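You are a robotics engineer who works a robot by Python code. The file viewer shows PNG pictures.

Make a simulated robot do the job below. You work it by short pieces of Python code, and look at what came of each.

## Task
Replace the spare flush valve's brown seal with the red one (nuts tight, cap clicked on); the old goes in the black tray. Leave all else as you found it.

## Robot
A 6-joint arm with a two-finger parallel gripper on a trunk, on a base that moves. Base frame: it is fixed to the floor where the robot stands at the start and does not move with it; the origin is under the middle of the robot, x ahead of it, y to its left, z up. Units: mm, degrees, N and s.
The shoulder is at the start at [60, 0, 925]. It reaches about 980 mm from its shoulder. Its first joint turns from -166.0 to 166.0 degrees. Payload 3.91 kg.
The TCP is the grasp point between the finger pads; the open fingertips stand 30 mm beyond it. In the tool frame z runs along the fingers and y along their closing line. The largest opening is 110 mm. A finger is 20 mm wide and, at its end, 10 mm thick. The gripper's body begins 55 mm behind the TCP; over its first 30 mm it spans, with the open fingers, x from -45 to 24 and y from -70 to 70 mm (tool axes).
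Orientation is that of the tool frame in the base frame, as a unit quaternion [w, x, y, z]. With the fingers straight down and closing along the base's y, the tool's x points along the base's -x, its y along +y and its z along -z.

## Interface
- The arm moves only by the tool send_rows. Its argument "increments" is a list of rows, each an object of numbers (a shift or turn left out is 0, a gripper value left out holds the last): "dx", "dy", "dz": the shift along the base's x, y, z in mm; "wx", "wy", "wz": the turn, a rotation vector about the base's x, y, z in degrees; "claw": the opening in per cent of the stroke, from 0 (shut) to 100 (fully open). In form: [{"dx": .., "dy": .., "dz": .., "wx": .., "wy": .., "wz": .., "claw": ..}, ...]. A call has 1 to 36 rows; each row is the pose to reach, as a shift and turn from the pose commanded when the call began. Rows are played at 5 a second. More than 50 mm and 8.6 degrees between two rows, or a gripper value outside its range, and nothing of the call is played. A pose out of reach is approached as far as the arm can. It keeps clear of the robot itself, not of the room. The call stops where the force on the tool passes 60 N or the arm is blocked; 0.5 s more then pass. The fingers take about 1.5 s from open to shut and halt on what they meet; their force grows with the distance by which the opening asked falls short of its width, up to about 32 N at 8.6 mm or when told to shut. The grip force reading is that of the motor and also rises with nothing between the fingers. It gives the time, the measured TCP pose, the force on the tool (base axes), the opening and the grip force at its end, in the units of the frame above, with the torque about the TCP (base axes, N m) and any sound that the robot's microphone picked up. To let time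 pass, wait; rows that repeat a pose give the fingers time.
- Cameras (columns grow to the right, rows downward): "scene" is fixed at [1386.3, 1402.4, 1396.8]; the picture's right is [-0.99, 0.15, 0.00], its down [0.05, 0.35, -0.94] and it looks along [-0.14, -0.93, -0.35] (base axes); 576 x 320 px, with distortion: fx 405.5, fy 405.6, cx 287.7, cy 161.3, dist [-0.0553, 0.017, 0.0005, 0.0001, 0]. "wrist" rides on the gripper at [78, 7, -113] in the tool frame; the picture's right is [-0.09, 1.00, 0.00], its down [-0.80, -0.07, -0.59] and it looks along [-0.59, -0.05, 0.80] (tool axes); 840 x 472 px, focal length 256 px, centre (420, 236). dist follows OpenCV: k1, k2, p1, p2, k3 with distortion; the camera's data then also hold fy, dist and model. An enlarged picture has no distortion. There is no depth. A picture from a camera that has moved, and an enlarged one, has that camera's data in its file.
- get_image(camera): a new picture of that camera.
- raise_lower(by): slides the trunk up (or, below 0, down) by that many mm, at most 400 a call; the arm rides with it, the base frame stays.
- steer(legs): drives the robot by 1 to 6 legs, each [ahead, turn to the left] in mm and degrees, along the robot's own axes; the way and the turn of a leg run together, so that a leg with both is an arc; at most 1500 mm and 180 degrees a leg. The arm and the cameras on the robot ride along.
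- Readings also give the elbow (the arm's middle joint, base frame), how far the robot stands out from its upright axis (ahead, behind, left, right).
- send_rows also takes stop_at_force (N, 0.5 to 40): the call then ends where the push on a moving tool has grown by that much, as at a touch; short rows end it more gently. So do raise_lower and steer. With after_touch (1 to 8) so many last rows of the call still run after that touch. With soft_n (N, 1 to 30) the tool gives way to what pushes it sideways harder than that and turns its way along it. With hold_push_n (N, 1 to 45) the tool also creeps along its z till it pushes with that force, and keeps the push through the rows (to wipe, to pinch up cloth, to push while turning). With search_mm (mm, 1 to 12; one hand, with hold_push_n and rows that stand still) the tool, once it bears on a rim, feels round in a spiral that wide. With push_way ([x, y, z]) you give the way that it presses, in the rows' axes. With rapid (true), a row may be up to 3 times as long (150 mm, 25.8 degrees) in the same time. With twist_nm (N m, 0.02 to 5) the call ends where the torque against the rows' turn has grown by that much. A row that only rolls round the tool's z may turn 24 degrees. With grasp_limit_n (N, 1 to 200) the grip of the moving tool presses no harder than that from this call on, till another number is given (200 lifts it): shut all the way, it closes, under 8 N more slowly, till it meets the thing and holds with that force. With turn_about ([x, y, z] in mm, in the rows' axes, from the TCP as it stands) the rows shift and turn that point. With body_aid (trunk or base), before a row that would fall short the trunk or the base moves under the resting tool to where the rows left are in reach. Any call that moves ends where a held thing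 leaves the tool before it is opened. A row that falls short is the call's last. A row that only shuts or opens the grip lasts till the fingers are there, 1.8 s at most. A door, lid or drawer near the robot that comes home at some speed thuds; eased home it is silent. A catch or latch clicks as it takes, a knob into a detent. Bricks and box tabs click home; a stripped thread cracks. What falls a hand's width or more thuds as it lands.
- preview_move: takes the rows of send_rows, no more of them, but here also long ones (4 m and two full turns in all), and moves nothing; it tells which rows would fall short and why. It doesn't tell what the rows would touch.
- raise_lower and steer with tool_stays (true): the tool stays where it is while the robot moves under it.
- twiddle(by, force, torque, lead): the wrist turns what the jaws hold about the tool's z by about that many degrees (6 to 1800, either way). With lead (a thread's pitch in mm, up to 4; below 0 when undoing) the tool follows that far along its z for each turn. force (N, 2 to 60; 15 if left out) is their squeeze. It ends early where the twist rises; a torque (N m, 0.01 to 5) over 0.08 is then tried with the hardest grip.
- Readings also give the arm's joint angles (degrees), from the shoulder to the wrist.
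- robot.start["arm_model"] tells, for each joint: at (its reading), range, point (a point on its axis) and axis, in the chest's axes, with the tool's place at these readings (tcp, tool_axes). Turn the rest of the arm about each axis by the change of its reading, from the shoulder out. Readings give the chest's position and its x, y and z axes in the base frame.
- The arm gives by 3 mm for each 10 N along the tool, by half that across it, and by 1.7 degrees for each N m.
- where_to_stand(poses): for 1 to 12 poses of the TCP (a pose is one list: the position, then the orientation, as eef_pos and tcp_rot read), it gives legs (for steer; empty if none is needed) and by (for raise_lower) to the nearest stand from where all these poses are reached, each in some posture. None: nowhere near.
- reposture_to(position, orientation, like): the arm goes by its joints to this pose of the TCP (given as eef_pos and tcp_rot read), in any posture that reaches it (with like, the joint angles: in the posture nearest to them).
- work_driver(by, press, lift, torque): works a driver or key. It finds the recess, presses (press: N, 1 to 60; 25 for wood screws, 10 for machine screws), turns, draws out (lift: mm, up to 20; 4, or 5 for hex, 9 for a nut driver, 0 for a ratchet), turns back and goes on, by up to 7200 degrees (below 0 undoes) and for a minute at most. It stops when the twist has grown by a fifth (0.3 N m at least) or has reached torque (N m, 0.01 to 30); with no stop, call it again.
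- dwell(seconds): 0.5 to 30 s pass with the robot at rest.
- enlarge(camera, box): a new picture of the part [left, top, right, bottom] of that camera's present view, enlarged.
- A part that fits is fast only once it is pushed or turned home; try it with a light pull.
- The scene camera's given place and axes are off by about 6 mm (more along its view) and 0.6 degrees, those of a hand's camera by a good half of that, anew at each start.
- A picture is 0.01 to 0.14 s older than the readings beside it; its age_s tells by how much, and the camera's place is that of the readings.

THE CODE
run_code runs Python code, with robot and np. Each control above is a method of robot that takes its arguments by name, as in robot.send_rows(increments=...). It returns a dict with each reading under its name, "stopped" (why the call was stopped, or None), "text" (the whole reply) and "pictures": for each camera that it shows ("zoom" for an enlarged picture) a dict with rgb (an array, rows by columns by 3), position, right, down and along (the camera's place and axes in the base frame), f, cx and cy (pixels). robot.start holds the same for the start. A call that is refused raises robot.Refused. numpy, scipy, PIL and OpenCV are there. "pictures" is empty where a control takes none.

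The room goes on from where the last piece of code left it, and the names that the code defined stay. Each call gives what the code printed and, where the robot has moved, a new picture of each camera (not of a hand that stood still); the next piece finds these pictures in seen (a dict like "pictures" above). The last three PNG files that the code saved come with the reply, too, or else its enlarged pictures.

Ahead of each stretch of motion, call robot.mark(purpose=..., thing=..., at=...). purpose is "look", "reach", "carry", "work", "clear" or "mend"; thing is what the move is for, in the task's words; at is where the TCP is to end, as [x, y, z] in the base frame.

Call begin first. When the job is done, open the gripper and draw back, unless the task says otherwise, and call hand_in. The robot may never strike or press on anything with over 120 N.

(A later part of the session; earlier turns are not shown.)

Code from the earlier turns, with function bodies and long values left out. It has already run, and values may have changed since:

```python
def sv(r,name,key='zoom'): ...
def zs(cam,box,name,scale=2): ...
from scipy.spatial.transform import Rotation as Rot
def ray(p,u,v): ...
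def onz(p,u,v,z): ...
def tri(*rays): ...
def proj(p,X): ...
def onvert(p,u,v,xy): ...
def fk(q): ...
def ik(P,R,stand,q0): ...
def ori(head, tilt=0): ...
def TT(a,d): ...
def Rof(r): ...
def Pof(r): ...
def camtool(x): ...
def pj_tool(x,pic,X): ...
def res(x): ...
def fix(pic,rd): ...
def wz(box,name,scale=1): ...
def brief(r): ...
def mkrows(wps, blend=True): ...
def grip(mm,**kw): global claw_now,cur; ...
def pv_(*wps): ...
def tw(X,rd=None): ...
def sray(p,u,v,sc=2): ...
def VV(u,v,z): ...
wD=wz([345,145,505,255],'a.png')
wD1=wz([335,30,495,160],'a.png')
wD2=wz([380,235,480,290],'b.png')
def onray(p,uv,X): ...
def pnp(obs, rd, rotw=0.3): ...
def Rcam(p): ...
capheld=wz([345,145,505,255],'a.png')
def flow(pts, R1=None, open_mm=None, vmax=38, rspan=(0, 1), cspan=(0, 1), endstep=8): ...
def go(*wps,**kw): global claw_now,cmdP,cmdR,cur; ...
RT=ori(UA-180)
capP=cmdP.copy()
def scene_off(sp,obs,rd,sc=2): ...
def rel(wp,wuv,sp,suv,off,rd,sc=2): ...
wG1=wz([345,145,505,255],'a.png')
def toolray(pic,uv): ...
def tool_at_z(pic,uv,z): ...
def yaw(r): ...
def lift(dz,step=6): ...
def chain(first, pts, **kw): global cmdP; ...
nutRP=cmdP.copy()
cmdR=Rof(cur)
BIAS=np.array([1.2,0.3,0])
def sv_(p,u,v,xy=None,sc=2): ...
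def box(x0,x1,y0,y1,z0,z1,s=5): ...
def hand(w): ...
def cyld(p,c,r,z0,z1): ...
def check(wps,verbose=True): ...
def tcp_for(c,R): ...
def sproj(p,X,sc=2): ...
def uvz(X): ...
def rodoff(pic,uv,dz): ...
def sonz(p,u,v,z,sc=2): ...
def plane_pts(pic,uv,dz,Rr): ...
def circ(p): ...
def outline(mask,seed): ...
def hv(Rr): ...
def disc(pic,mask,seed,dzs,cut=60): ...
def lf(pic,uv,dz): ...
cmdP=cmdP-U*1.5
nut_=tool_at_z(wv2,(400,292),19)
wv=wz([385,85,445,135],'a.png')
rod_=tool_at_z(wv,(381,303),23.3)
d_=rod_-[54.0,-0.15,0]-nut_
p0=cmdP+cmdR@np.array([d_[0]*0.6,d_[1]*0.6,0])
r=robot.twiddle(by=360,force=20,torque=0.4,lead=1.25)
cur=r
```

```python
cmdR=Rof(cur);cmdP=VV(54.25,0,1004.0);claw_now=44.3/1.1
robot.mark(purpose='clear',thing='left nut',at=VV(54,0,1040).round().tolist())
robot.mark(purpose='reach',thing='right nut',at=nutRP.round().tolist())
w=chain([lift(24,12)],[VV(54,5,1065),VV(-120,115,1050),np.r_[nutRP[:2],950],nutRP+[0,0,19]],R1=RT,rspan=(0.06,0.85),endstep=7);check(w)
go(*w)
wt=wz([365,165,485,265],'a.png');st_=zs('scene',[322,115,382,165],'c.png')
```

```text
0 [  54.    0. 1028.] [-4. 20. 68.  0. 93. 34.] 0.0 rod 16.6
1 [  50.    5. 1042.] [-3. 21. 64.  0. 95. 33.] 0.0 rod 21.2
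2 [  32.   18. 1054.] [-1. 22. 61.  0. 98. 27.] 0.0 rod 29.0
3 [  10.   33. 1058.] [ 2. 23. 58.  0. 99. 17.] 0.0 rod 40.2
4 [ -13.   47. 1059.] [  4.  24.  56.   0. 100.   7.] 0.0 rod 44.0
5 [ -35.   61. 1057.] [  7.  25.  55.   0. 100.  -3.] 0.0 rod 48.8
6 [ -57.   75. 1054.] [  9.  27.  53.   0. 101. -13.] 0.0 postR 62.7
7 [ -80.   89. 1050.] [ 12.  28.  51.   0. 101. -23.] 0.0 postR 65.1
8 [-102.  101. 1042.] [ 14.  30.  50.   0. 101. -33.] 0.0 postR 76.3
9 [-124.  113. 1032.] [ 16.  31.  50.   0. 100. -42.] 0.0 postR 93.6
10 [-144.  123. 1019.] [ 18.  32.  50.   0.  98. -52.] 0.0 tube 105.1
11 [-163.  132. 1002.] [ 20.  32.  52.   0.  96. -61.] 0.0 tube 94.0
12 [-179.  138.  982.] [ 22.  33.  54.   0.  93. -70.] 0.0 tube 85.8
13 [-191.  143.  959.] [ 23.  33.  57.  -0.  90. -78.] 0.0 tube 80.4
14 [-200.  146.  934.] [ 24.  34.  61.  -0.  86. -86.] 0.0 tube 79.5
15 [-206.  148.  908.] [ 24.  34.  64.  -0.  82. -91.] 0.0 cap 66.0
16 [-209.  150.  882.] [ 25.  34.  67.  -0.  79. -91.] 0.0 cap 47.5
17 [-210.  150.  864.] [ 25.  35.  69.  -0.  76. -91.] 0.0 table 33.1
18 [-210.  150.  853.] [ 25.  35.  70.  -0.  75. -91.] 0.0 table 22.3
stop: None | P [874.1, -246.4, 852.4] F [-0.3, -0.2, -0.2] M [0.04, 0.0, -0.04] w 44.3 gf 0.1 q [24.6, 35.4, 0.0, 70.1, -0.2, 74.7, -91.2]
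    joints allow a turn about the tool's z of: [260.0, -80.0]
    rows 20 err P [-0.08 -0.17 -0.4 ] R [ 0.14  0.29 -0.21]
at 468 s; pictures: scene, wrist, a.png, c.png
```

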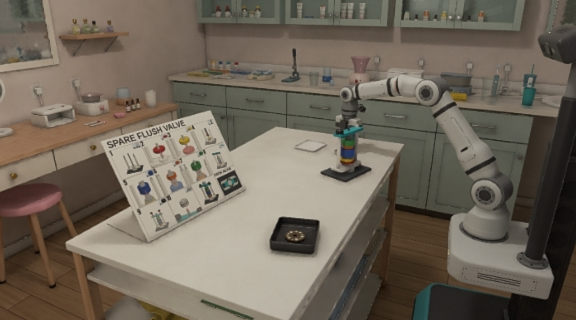

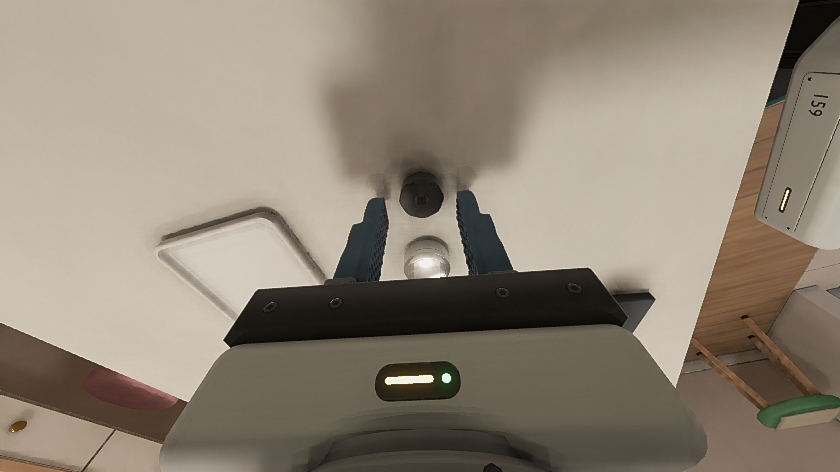

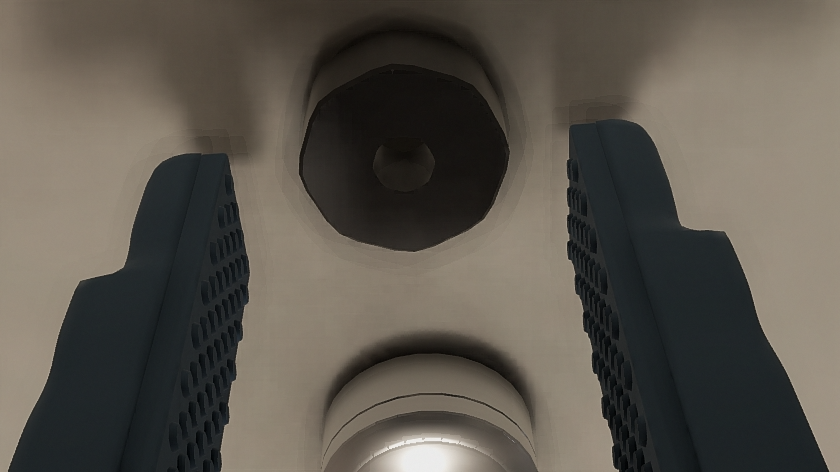

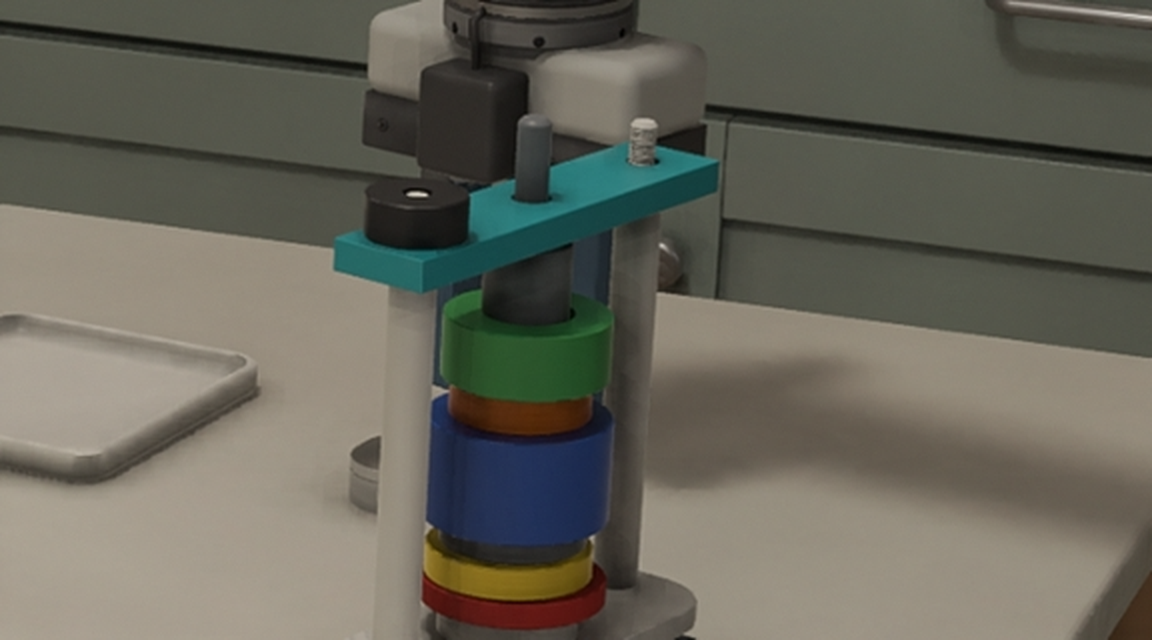

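```python
Xt=tool_at_z(wt,(404,165),36.5)-BIAS;print(Xt)
cmdR=Rot.from_rotvec(np.radians([0.1,0.2,-0.1])).as_matrix()@cmdR
tgt=cmdP+RT@np.array([Xt[0]*0.8,Xt[1]*0.6,36.5-18.5])
go((tgt,RT,None,7),stop_at_force=5)
grip(0)
wu=wz([365,165,485,265],'a.png')
HN=VV(-54.25,0,1020.0)
robot.mark(purpose='carry',thing='right nut',at=VV(-54.2,0,1008).round().tolist())
w=chain([lift(16,8)],[np.r_[cmdP[:2],1000],VV(-140,95,1060),VV(-58,6,1062),HN+[0,0,15],HN],R1=RT,endstep=5);check(w,False)
go(*w)
wv=wz([365,145,485,285],'b.png');sv1=zs('scene',[330,108,375,138],'c.png')
```

```text
[ 1.06  0.08 36.5 ]
stop: None | P [874.1, -246.5, 836.6] F [0.0, 0.7, -0.9] M [0.01, 0.01, -0.02] w 44.3 gf 0.1 q [24.8, 35.6, 0.0, 72.1, 0.2, 72.2, -91.9]
    joints allow a turn about the tool's z of: [260.0, -80.0]
    rows 3 err P [0.62 0.2  1.8 ] R [ 0.07 -0.22  0.15]
stop: None | P [874.4, -246.7, 836.1] F [0.1, -0.5, 0.2] M [-0.01, 0.0, 0.0] w 28.8 gf 31.5 q [24.7, 35.7, 0.0, 72.1, 0.2, 72.2, -91.9]
    mean force: [-0.02, 0.09, 0.22]
    joints allow a turn about the tool's z of: [260.0, -80.0]
stop: None | P [906.0, -33.3, 1021.3] F [0.7, 0.0, -0.3] M [0.0, 0.0, -0.04] w 28.8 gf 32.4 q [7.0, 12.9, 0.0, 78.5, 0.2, 88.5, -74.1]
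    joints allow a turn about the tool's z of: [240.0, -90.0]
    rows 15 err P [-1.18 -0.77  1.3 ] R [ 0.18 -0.18  0.15]
at 474 s; pictures: scene, wrist, a.png, b.png, c.png
```

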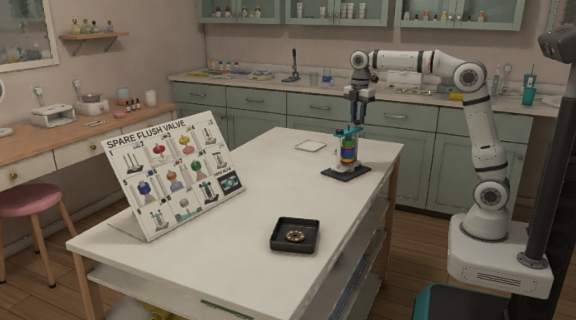

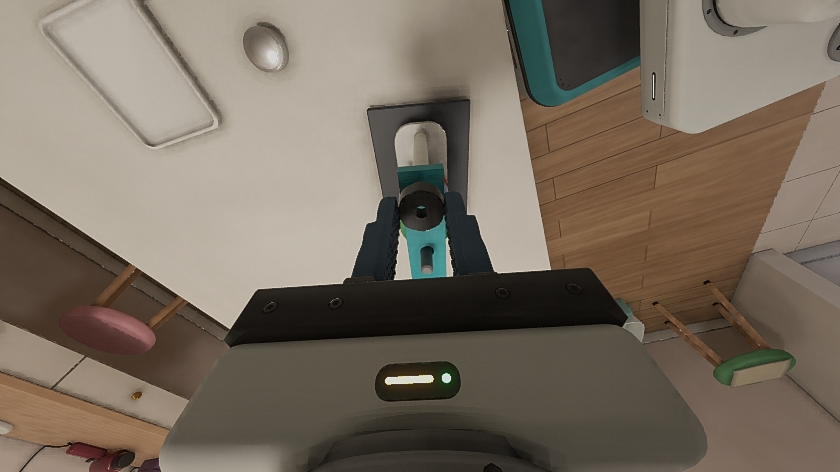

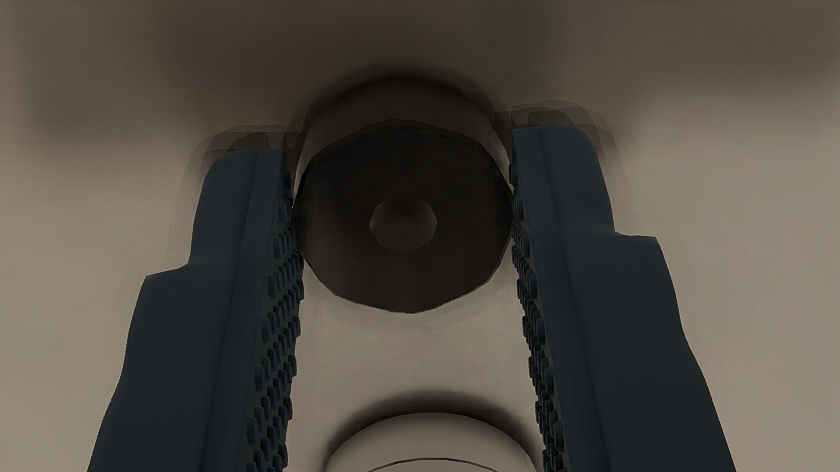

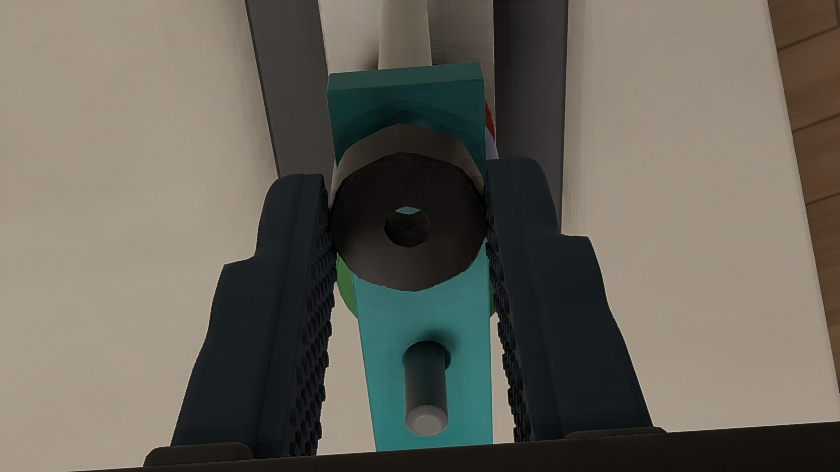

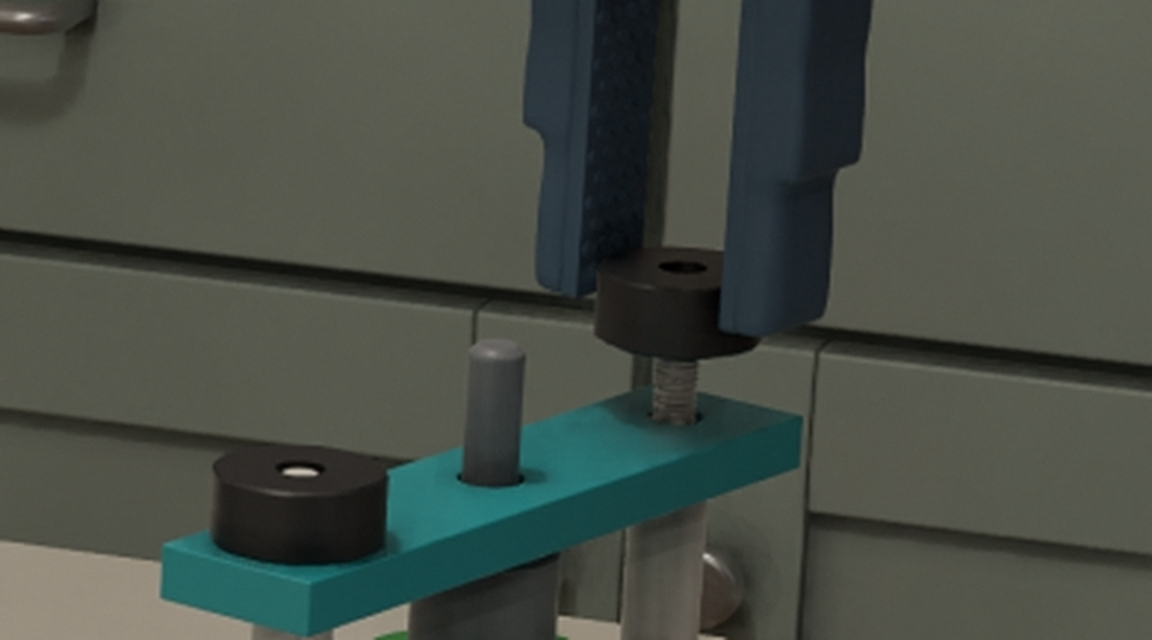

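```python
nut_=tool_at_z(wv,(407,227),20.5);rod_=tool_at_z(wv,(427,421),23.7);print(nut_,rod_,rod_+[54.5,-0.3,0]-nut_)
print('bridge corners',tool_at_z(wv,(328,91),47.1),tool_at_z(wv,(483,79),47.1))
print('ref corners',tool_at_z(wG1,(303,90),57.7),tool_at_z(wG1,(497,72),57.7),'stud',tool_at_z(wG1,(408.5,209.5),46))
print(tool_at_z(wu,(403,223),20.5)-BIAS)
```

```text
[ 2.26  0.02 20.5 ] [-49.51   0.06  23.7 ] [ 2.72 -0.25  3.2 ]
bridge corners [ 18.82 -14.11  47.1 ] [18.61 16.43 47.1 ]
ref corners [ 19.   -14.82  57.7 ] [19.23 16.74 57.7 ] stud [ 1.96  0.91 46.  ]
[ 1.11 -0.13 20.5 ]
at 474 s; pictures: none, as the robot has not moved
```

```python
p0=cmdP+cmdR@np.array([0,-0.2,0])
go((p0+[0,0,-1.5],None,None,2),(p0+[0,0,-15],None,None,1.5),stop_at_force=4)
sv1=zs('scene',[330,108,375,138],'c.png');wv2=wz([365,165,485,265],'b.png')
```

```text
stop: stopped in row 9: the force on the tool changed by as much as was asked; the commanded pose now lies on the row's line, as far along as the tool got | P [906.9, -32.3, 1010.2] F [-2.9, -0.6, 0.9] M [-0.01, 0.09, 0.02] w 28.8 gf 31.8 q [7.0, 13.0, 0.0, 80.1, 0.0, 87.0, -74.1]
    joints allow a turn about the tool's z of: [240.0, -90.0]
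    stopped in row 9: the force on the tool changed by as much as was asked; the commanded pose now lies on the row's line, as far along as the tool got
    rows 10 err P [-0.4   0.39  5.2 ] R [ 0.04 -0.11  0.15]
at 476 s; pictures: scene, wrist, c.png, b.png
```

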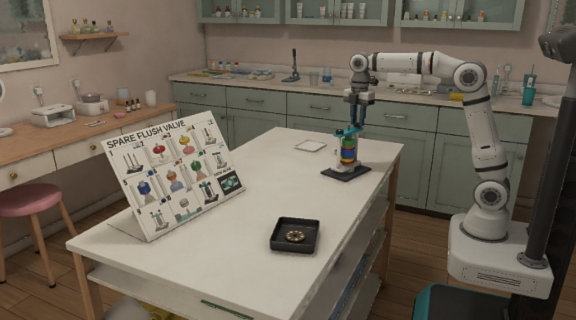

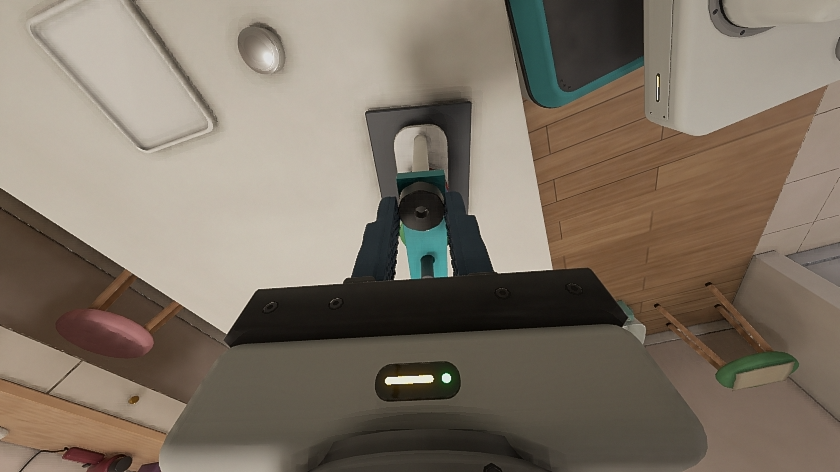

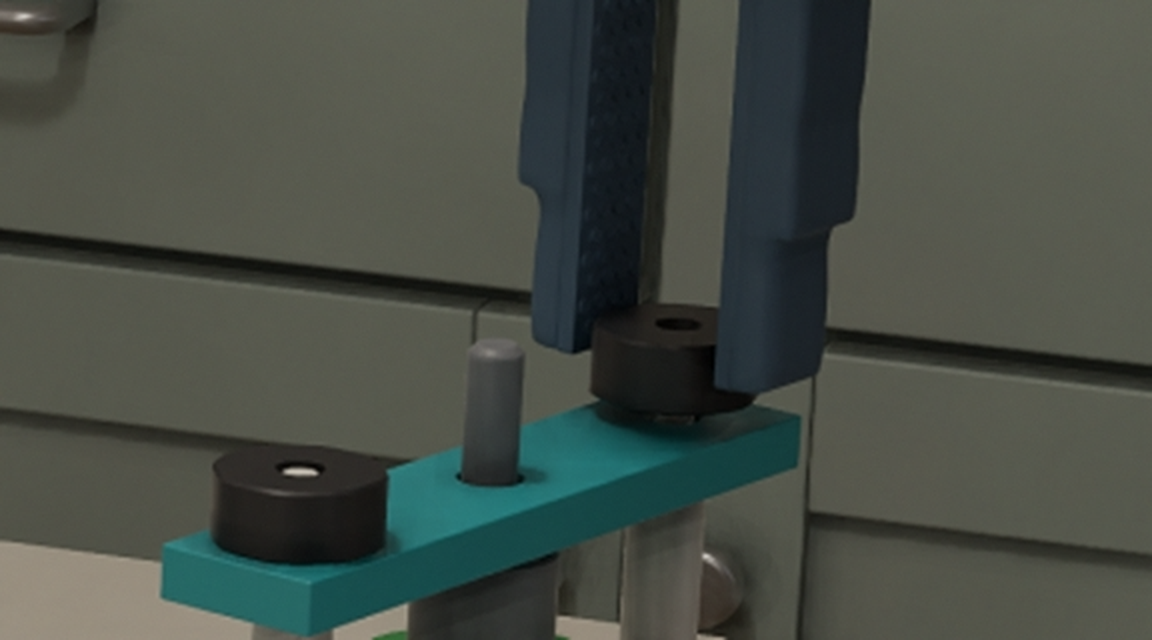

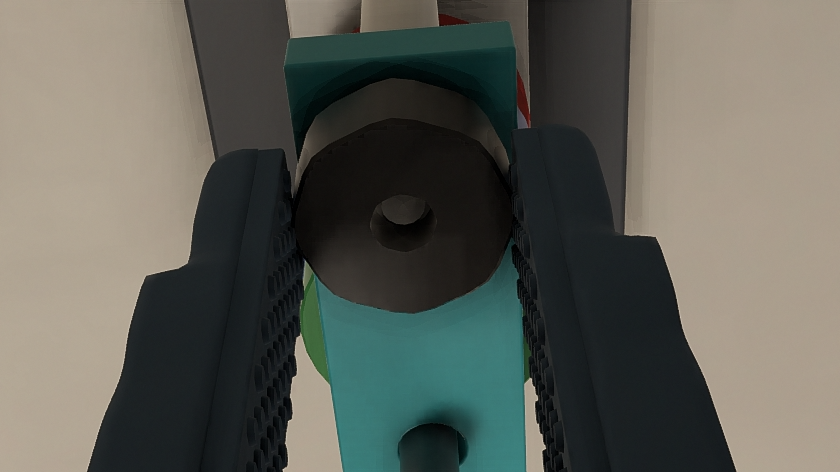

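```python
robot.mark(purpose='work',thing='right nut',at=VV(-54.2,0,1004).round().tolist())
c_t=np.array([1.1,0,0]);cen=cmdP+cmdR@c_t+[-0.45,-0.1,0];R0_=cmdR.copy()
w=[]
for k in range(1,28):
    a=7.95*k;Rk=Rot.from_euler('z',-a,degrees=True).as_matrix()@R0_
    w.append((cen-Rk@c_t+[0,0,-0.3-1.25*a/360],Rk,None,10))
go(*w,twist_nm=0.25)
sv1=zs('scene',[330,108,375,138],'c.png');wv2=wz([365,165,485,265],'b.png')
```

```text
stop: None | P [905.4, -32.8, 1009.1] F [4.0, 0.2, 2.4] M [0.0, -0.06, 0.01] w 28.8 gf 32.5 q [7.2, 12.7, 0.0, 80.4, 0.2, 86.7, 140.6]
    joints allow a turn about the tool's z of: [30.0, -310.0]
    rows 27 err P [ 0.52  0.7  -0.05] R [ 0.01 -0.23 -0.01]
at 482 s; pictures: scene, wrist, c.png, b.png
```

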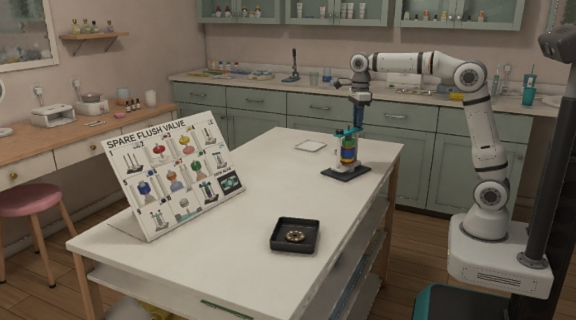

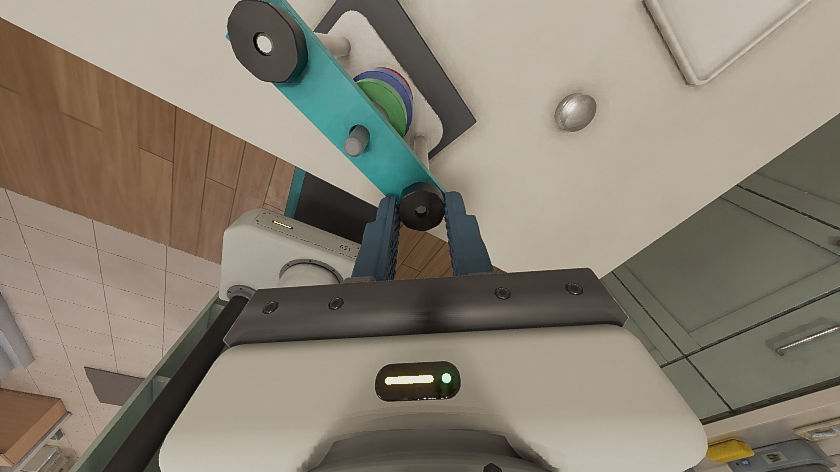

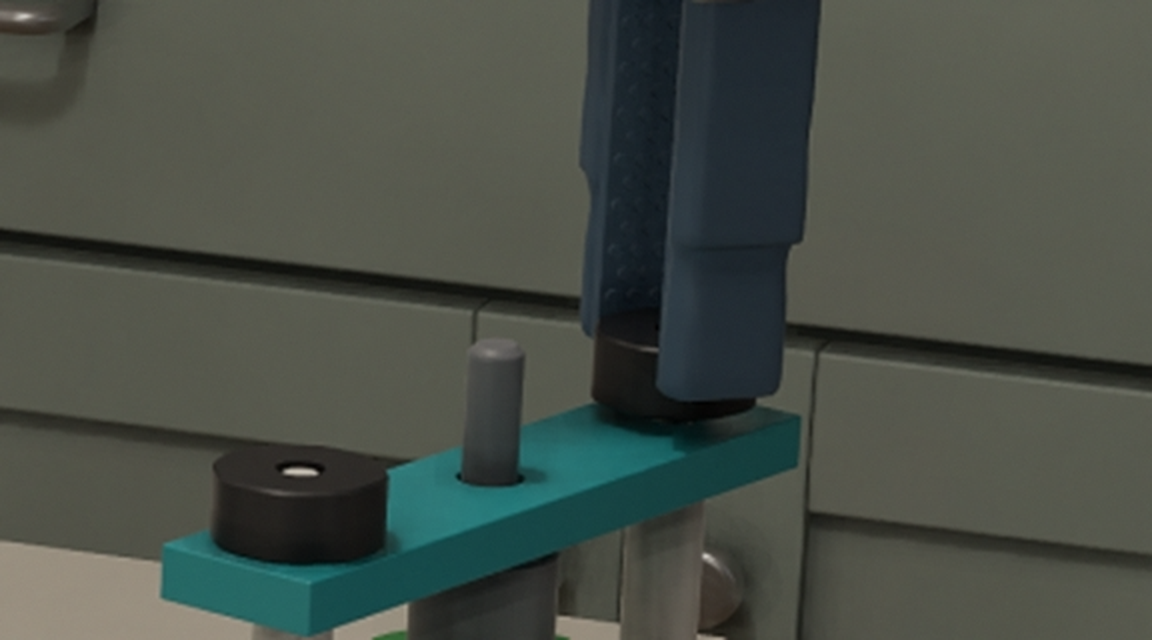

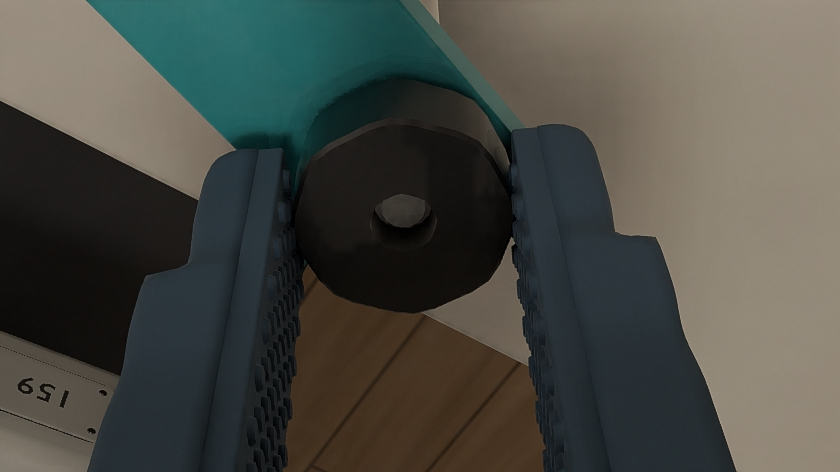

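```python
grip(41)
tgt=np.r_[cen[:2]+[0.5,0.0],cmdP[2]-1.2];d=tgt-cmdP;print(d)
rows=[dict(dx=d[0],dy=d[1],dz=d[2],wz=8.0)]+[dict(dx=d[0],dy=d[1],dz=d[2],wz=8.0+22.5*k) for k in range(1,7)]
rows=[{k:round(float(v),3) for k,v in r_.items()} for r_ in rows]
r=robot.send_rows(increments=rows);cur=r;brief(r)
wv2=wz([365,165,485,265],'a.png')
r=robot.twiddle(by=1200,force=20,torque=0.4,lead=1.25);cur=r;print(r['text'])
sv1=zs('scene',[330,108,375,138],'c.png');wv2=wz([365,165,485,265],'b.png')
```

```text
stop: None | P [905.6, -32.8, 1008.9] F [0.8, 0.0, 0.2] M [0.05, -0.02, 0.0] w 40.9 gf 0.0 q [7.2, 12.8, 0.0, 80.4, 0.2, 86.7, 140.8]
    mean force: [0.2, 0.1, 0.67]
    joints allow a turn about the tool's z of: [30.0, -310.0]
[ 1.6   0.05 -1.2 ]
stop: None | P [907.3, -32.9, 1006.8] F [0.6, -0.5, 0.4] M [0.0, 0.01, -0.02] w 40.9 gf 0.0 q [7.0, 12.9, 0.0, 80.5, 0.1, 86.6, -2.6]
    joints allow a turn about the tool's z of: [170.0, -170.0]
time_s: 554.5
eef_pos: [906.9, -33.1, 1003.9]
tcp_rot: [-0.006, 0.234, 0.972, 0.002]
contact_force: [0.3, 0.2, -0.3]
mean force: [-0.24, 0.09, 0.21]
moment: [-0.04, 0.0, -0.02]
width: 45.0
gripper_force: 0.2
joint angles: [7.0, 13.3, 0.0, 80.4, -0.2, 87.1, -9.5]
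elbow: [610.8, 186.6, 1197.3]
trunk travel left (down, up): [-240.0, 370.0]
robot x, y, heading: [452.7, 292.0, -29.7]
stands out: [601.0, 260.0, 263.0, 263.0]
chest position: [454.6, 292.7, 814.9]
chest axes: [[0.8698, -0.4934, -0.0001], [0.4934, 0.8698, 0.0], [0.0001, 0.0, 1.0]]
fingers rolled: 873.0
strokes: 9
stopped: the twist at the wrist rose to the torque asked for
at 555 s; pictures: scene, wrist, a.png, c.png, b.png
```

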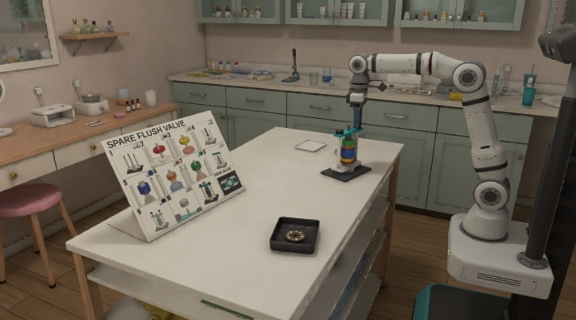

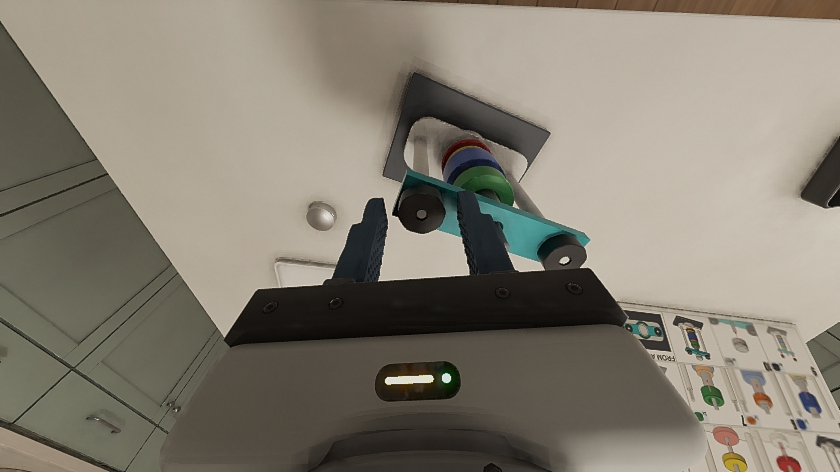

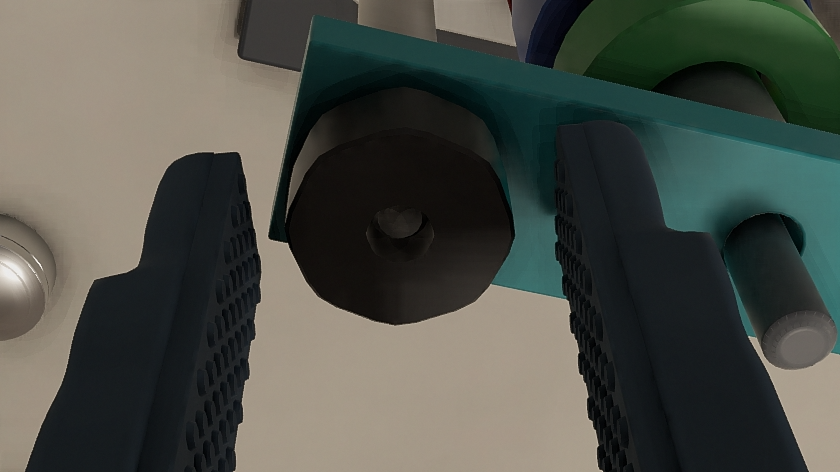

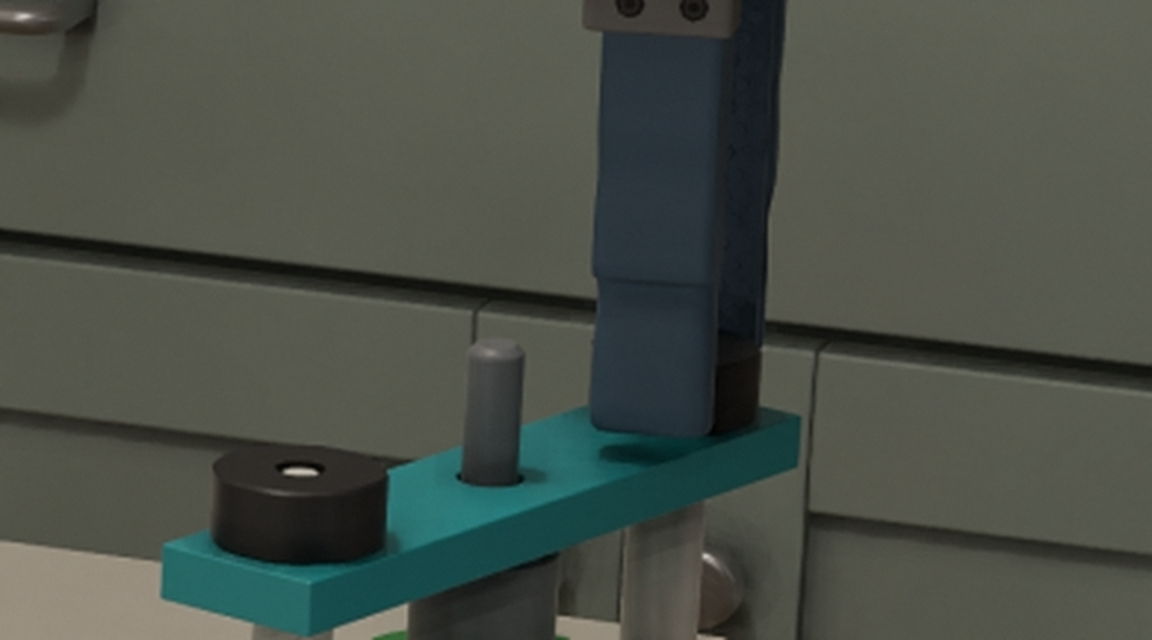

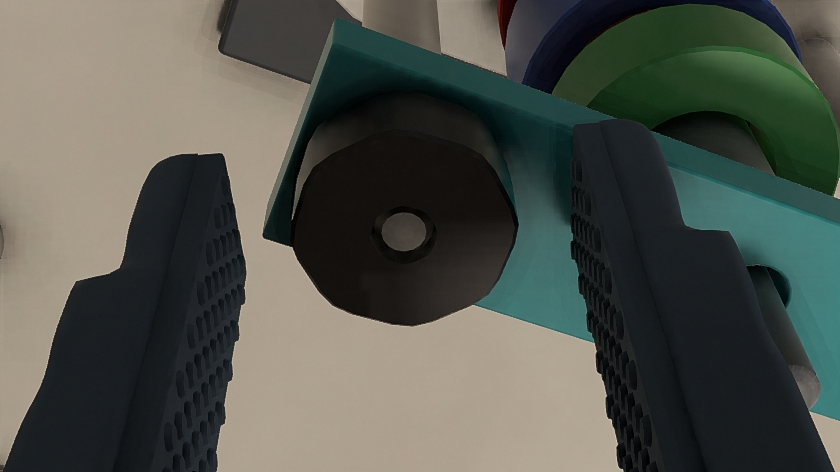

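```python
cmdR=Rof(cur);cmdP=VV(-54.25,0,1004.0);claw_now=45/1.1
robot.mark(purpose='clear',thing='right nut',at=VV(-54,0,1040).round().tolist())
robot.mark(purpose='reach',thing='cap',at=capP.round().tolist())
w=chain([lift(22,11)],[VV(-58,8,1056),VV(-125,125,1035),np.r_[capP[:2],950],capP+[0,0,25]],R1=RT,open_mm=54,rspan=(0.05,0.85),cspan=(0.2,0.4),endstep=7);check(w)
go(*w)
wt=wz([365,150,485,265],'a.png');st_=zs('scene',[325,112,370,142],'c.png')
```

```text
0 [ -54.   -0. 1026.] [ 7. 14. 77. -0. 90. -9.] 0.0 rod 16.1
1 [ -58.    7. 1039.] [  7.  15.  73.  -0.  93. -10.] 0.0 rod 23.4
2 [ -70.   29. 1048.] [  9.  18.  67.  -0.  95. -18.] 0.0 postR 32.7
3 [ -84.   54. 1047.] [ 11.  21.  62.  -0.  97. -27.] 0.0 postR 38.2
4 [ -99.   79. 1043.] [ 13.  25.  57.  -0.  98. -36.] 0.0 postR 54.3
5 [-113.  102. 1034.] [ 15.  29.  52.  -0.  99. -45.] 0.0 postR 75.3
6 [-126.  123. 1018.] [ 17.  32.  50.  -0.  98. -54.] 0.0 postR 96.3
7 [-137.  137.  995.] [ 18.  34.  51.  -0.  96. -62.] 0.0 tube 89.8
8 [-143.  143.  968.] [ 18.  34.  55.  -0.  92. -70.] 0.0 tube 74.6
9 [-147.  147.  939.] [ 19.  34.  59.  -0.  87. -77.] 0.0 tube 67.2
10 [-149.  149.  910.] [ 19.  34.  63.  -0.  83. -85.] 0.0 cap 60.8
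11 [-150.  150.  885.] [ 19.  35.  66.  -0.  79. -86.] 0.0 cap 35.6
12 [-150.  150.  867.] [ 19.  35.  68.  -0.  77. -86.] 0.0 cap 18.7
13 [-150.  150.  856.] [ 19.  35.  70.  -0.  75. -86.] 0.0 cap 10.6
stop: None | P [921.9, -208.0, 856.5] F [-0.2, -0.4, 0.9] M [-0.04, 0.03, -0.02] w 54.0 gf 0.0 q [19.1, 35.2, 0.0, 69.7, -0.2, 75.1, -86.3]
    joints allow a turn about the tool's z of: [250.0, -80.0]
    rows 15 err P [-0.01  1.87  0.2 ] R [-0.07  0.22  0.26]
at 558 s; pictures: scene, wrist, a.png, c.png
```

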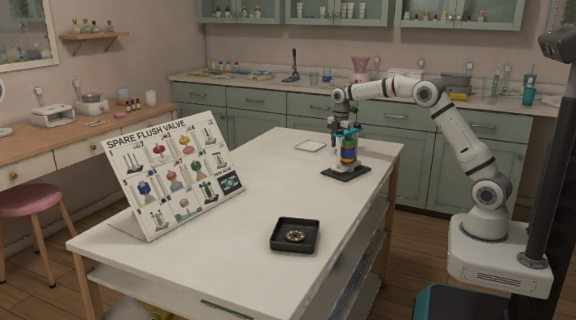

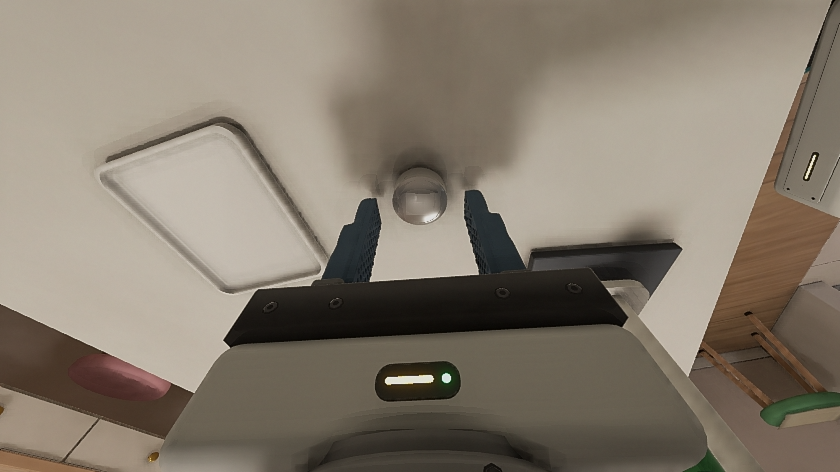

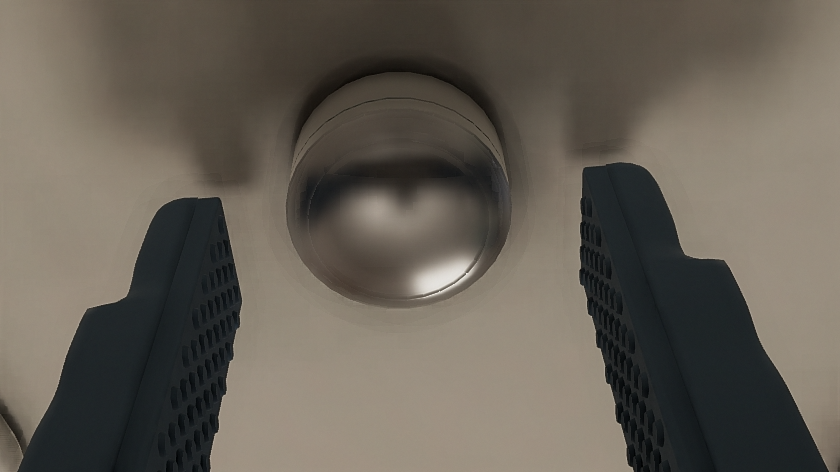

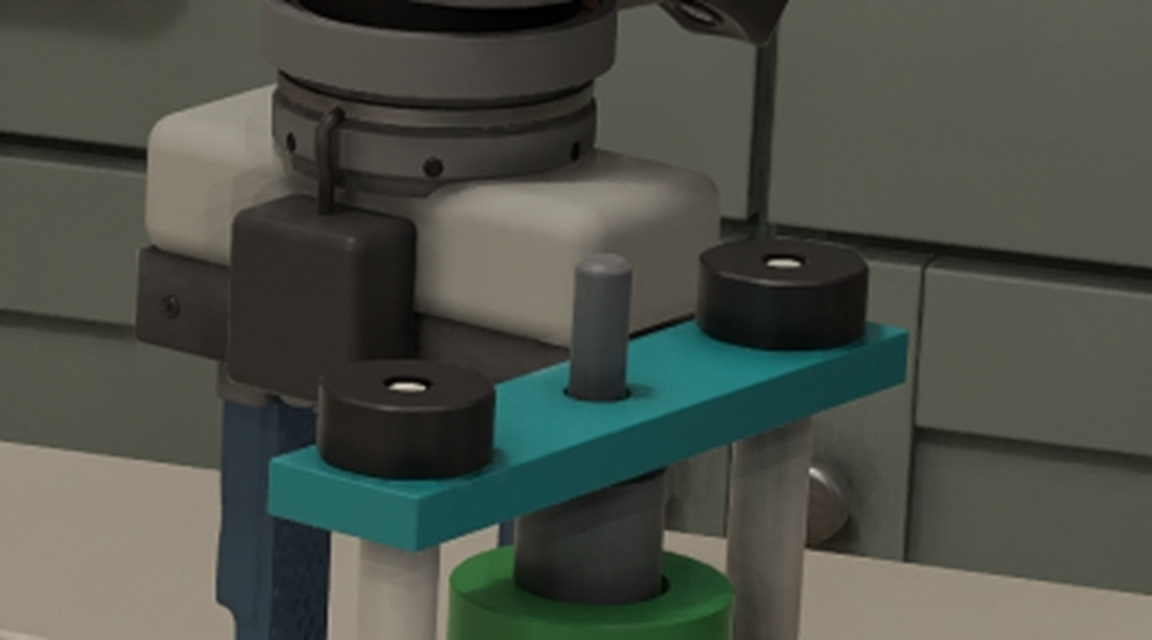

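```python
Xt=tool_at_z(wt,(399,207),38.3);ref=tool_at_z(capheld,(408,332),11);print(Xt,ref)
cmdR=Rot.from_rotvec(np.radians([0,0.15,0.15])).as_matrix()@cmdR
tgt=cmdP+RT@np.array([(Xt[0]-1.2)*0.8,(Xt[1]-0.3)*0.7,23.3])
go((tgt,RT,None,7),stop_at_force=5)
grip(0)
wu=wz([345,145,505,255],'a.png')
HC=VV(0,0,1030.5)
robot.mark(purpose='carry',thing='cap',at=VV(0,0,1012).round().tolist())
w=chain([lift(16,8)],[np.r_[cmdP[:2],1000],VV(-80,100,1068),VV(-3,6,1070),HC+[0,0,15],HC],R1=RT,endstep=5);check(w,False)
go(*w)
wv=wz([340,70,500,260],'b.png');sv1=zs('scene',[330,108,375,138],'c.png')
```

```text
[ 1.05 -0.88 38.3 ] [ 1.02  0.5  11.  ]
stop: None | P [921.2, -211.3, 835.0] F [0.6, -0.1, 0.0] M [0.01, -0.01, -0.04] w 54.0 gf 0.0 q [19.4, 35.7, 0.0, 72.2, 0.2, 71.7, -86.0]
    joints allow a turn about the tool's z of: [250.0, -80.0]
    rows 4 err P [-1.31 -0.84  2.  ] R [-0.25 -0.33 -0.1 ]
stop: None | P [921.4, -211.4, 835.4] F [-0.6, -0.2, 0.5] M [-0.02, 0.02, -0.02] w 36.8 gf 32.3 q [19.4, 35.8, 0.0, 72.1, 0.2, 71.8, -86.0]
    mean force: [0.25, 0.01, -0.28]
    joints allow a turn about the tool's z of: [250.0, -80.0]
stop: None | P [949.1, 0.1, 1032.5] F [0.2, -0.3, -0.6] M [-0.01, -0.03, 0.01] w 36.8 gf 32.4 q [1.2, 15.6, 0.0, 73.1, 0.1, 91.0, -67.9]
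    joints allow a turn about the tool's z of: [240.0, -100.0]
    rows 15 err P [-1.23 -0.25  2.  ] R [-0.25 -0.33 -0.1 ]
at 564 s; pictures: scene, wrist, a.png, b.png, c.png
```

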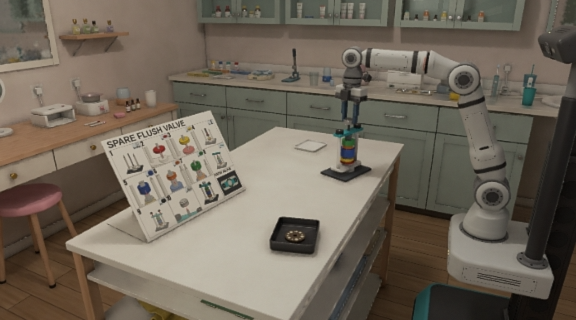

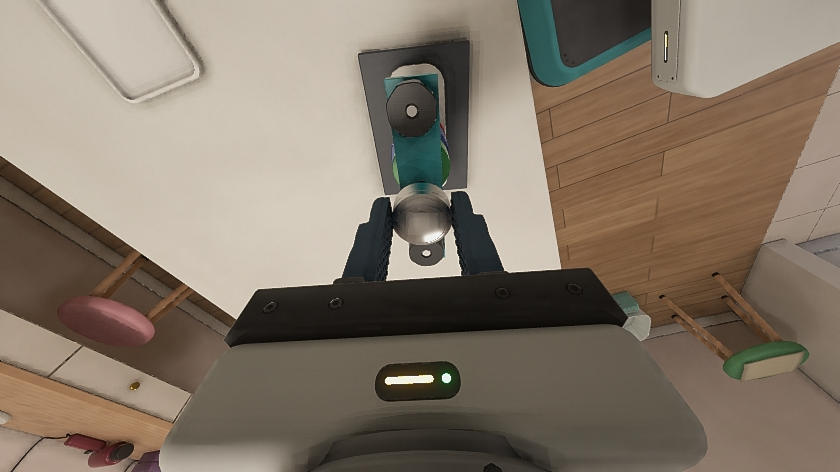

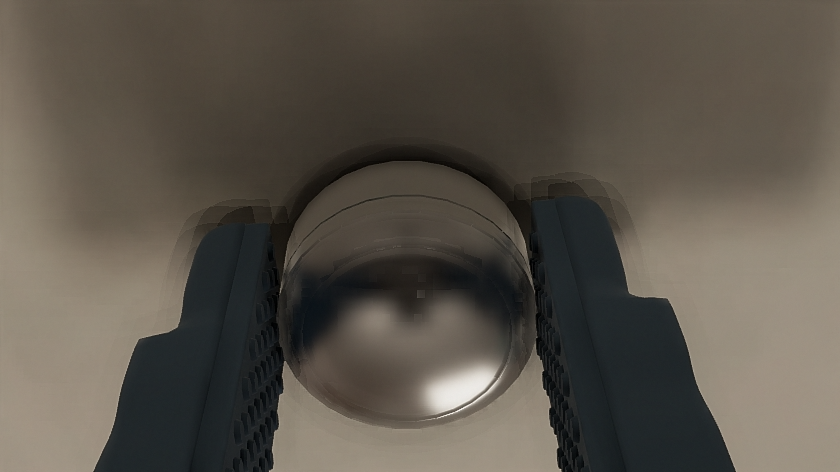

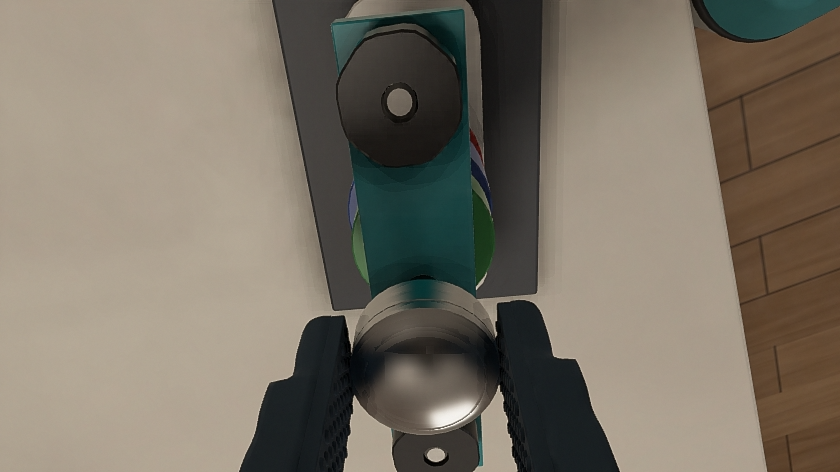

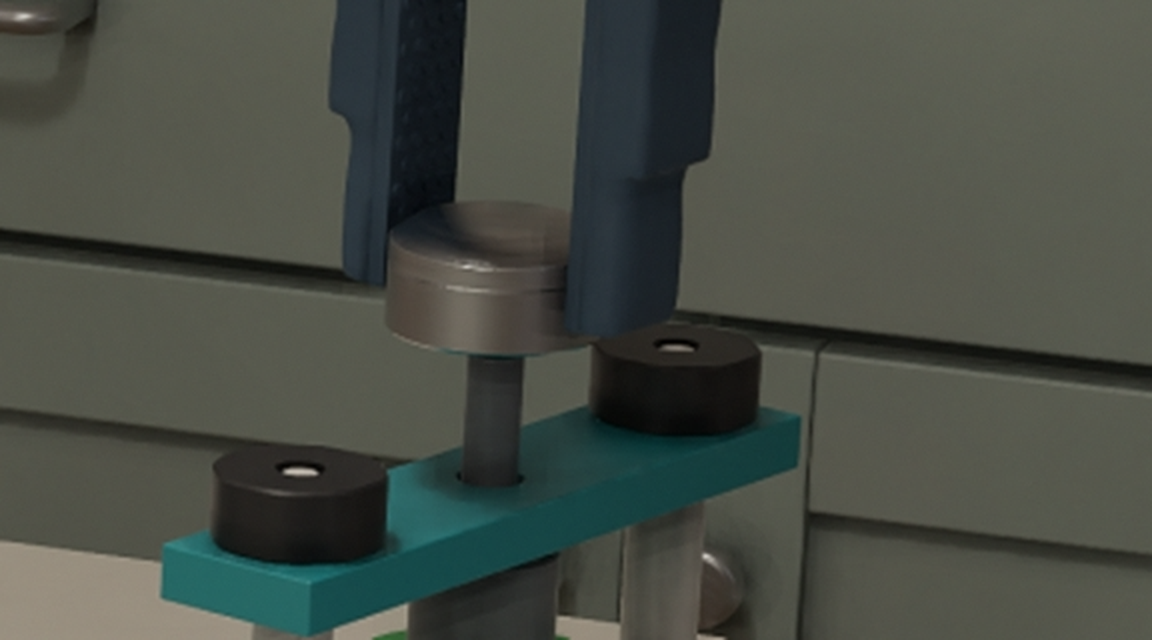

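```python
sR_=tool_at_z(wv,(399.5,102),49.4);sL_=tool_at_z(wv,(435.5,456),49.4);cap_=tool_at_z(wu,(407.5,317),18.2)
print(sR_,sL_,(sR_+sL_)/2,cap_,(sR_+sL_)/2-cap_)
a=tool_at_z(wD1,(406.5,327),26.3);b=tool_at_z(wD2,(401.5,316),26.3);c=tool_at_z(wD,(404.5,333),11);print('ref',a,b,(a+b)/2-c)
```

```text
[54.42 -0.99 49.4 ] [-55.2   -0.47  49.4 ] [-0.39 -0.73 49.4 ] [-1.08  0.31 18.2 ] [ 0.69 -1.04 31.2 ]
ref [54.24 -0.66 26.3 ] [-54.28   0.33  26.3 ] [-0.92 -0.18 15.3 ]
at 564 s; pictures: none, as the robot has not moved
```

```python
robot.mark(purpose='work',thing='cap',at=VV(0,0,1016).round().tolist())
p0=cmdP+cmdR@np.array([1.5,-0.6,0]);z0cap=cmdP[2]
go((p0+[0,0,-1.0],None,None,2),(p0+[0,0,-18],None,None,1.7),stop_at_force=5)
sv1=zs('scene',[330,108,375,138],'c.png');wv=wz([345,145,505,255],'b.png')
```

```text
stop: stopped in row 7: the force on the tool changed by as much as was asked; the commanded pose now lies on the row's line, as far along as the tool got | P [948.0, -2.8, 1026.6] F [-0.5, -0.1, -0.1] M [0.01, 0.02, 0.01] w 36.8 gf 32.2 q [1.5, 15.5, 0.0, 74.1, 0.0, 90.0, -68.1]
    joints allow a turn about the tool's z of: [240.0, -100.0]
    stopped in row 7: the force on the tool changed by as much as was asked; the commanded pose now lies on the row's line, as far along as the tool got
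    rows 11 err P [-1.51 -1.76 14.1 ] R [-0.25 -0.33 -0.1 ]
at 565 s; pictures: scene, wrist, c.png, b.png
```

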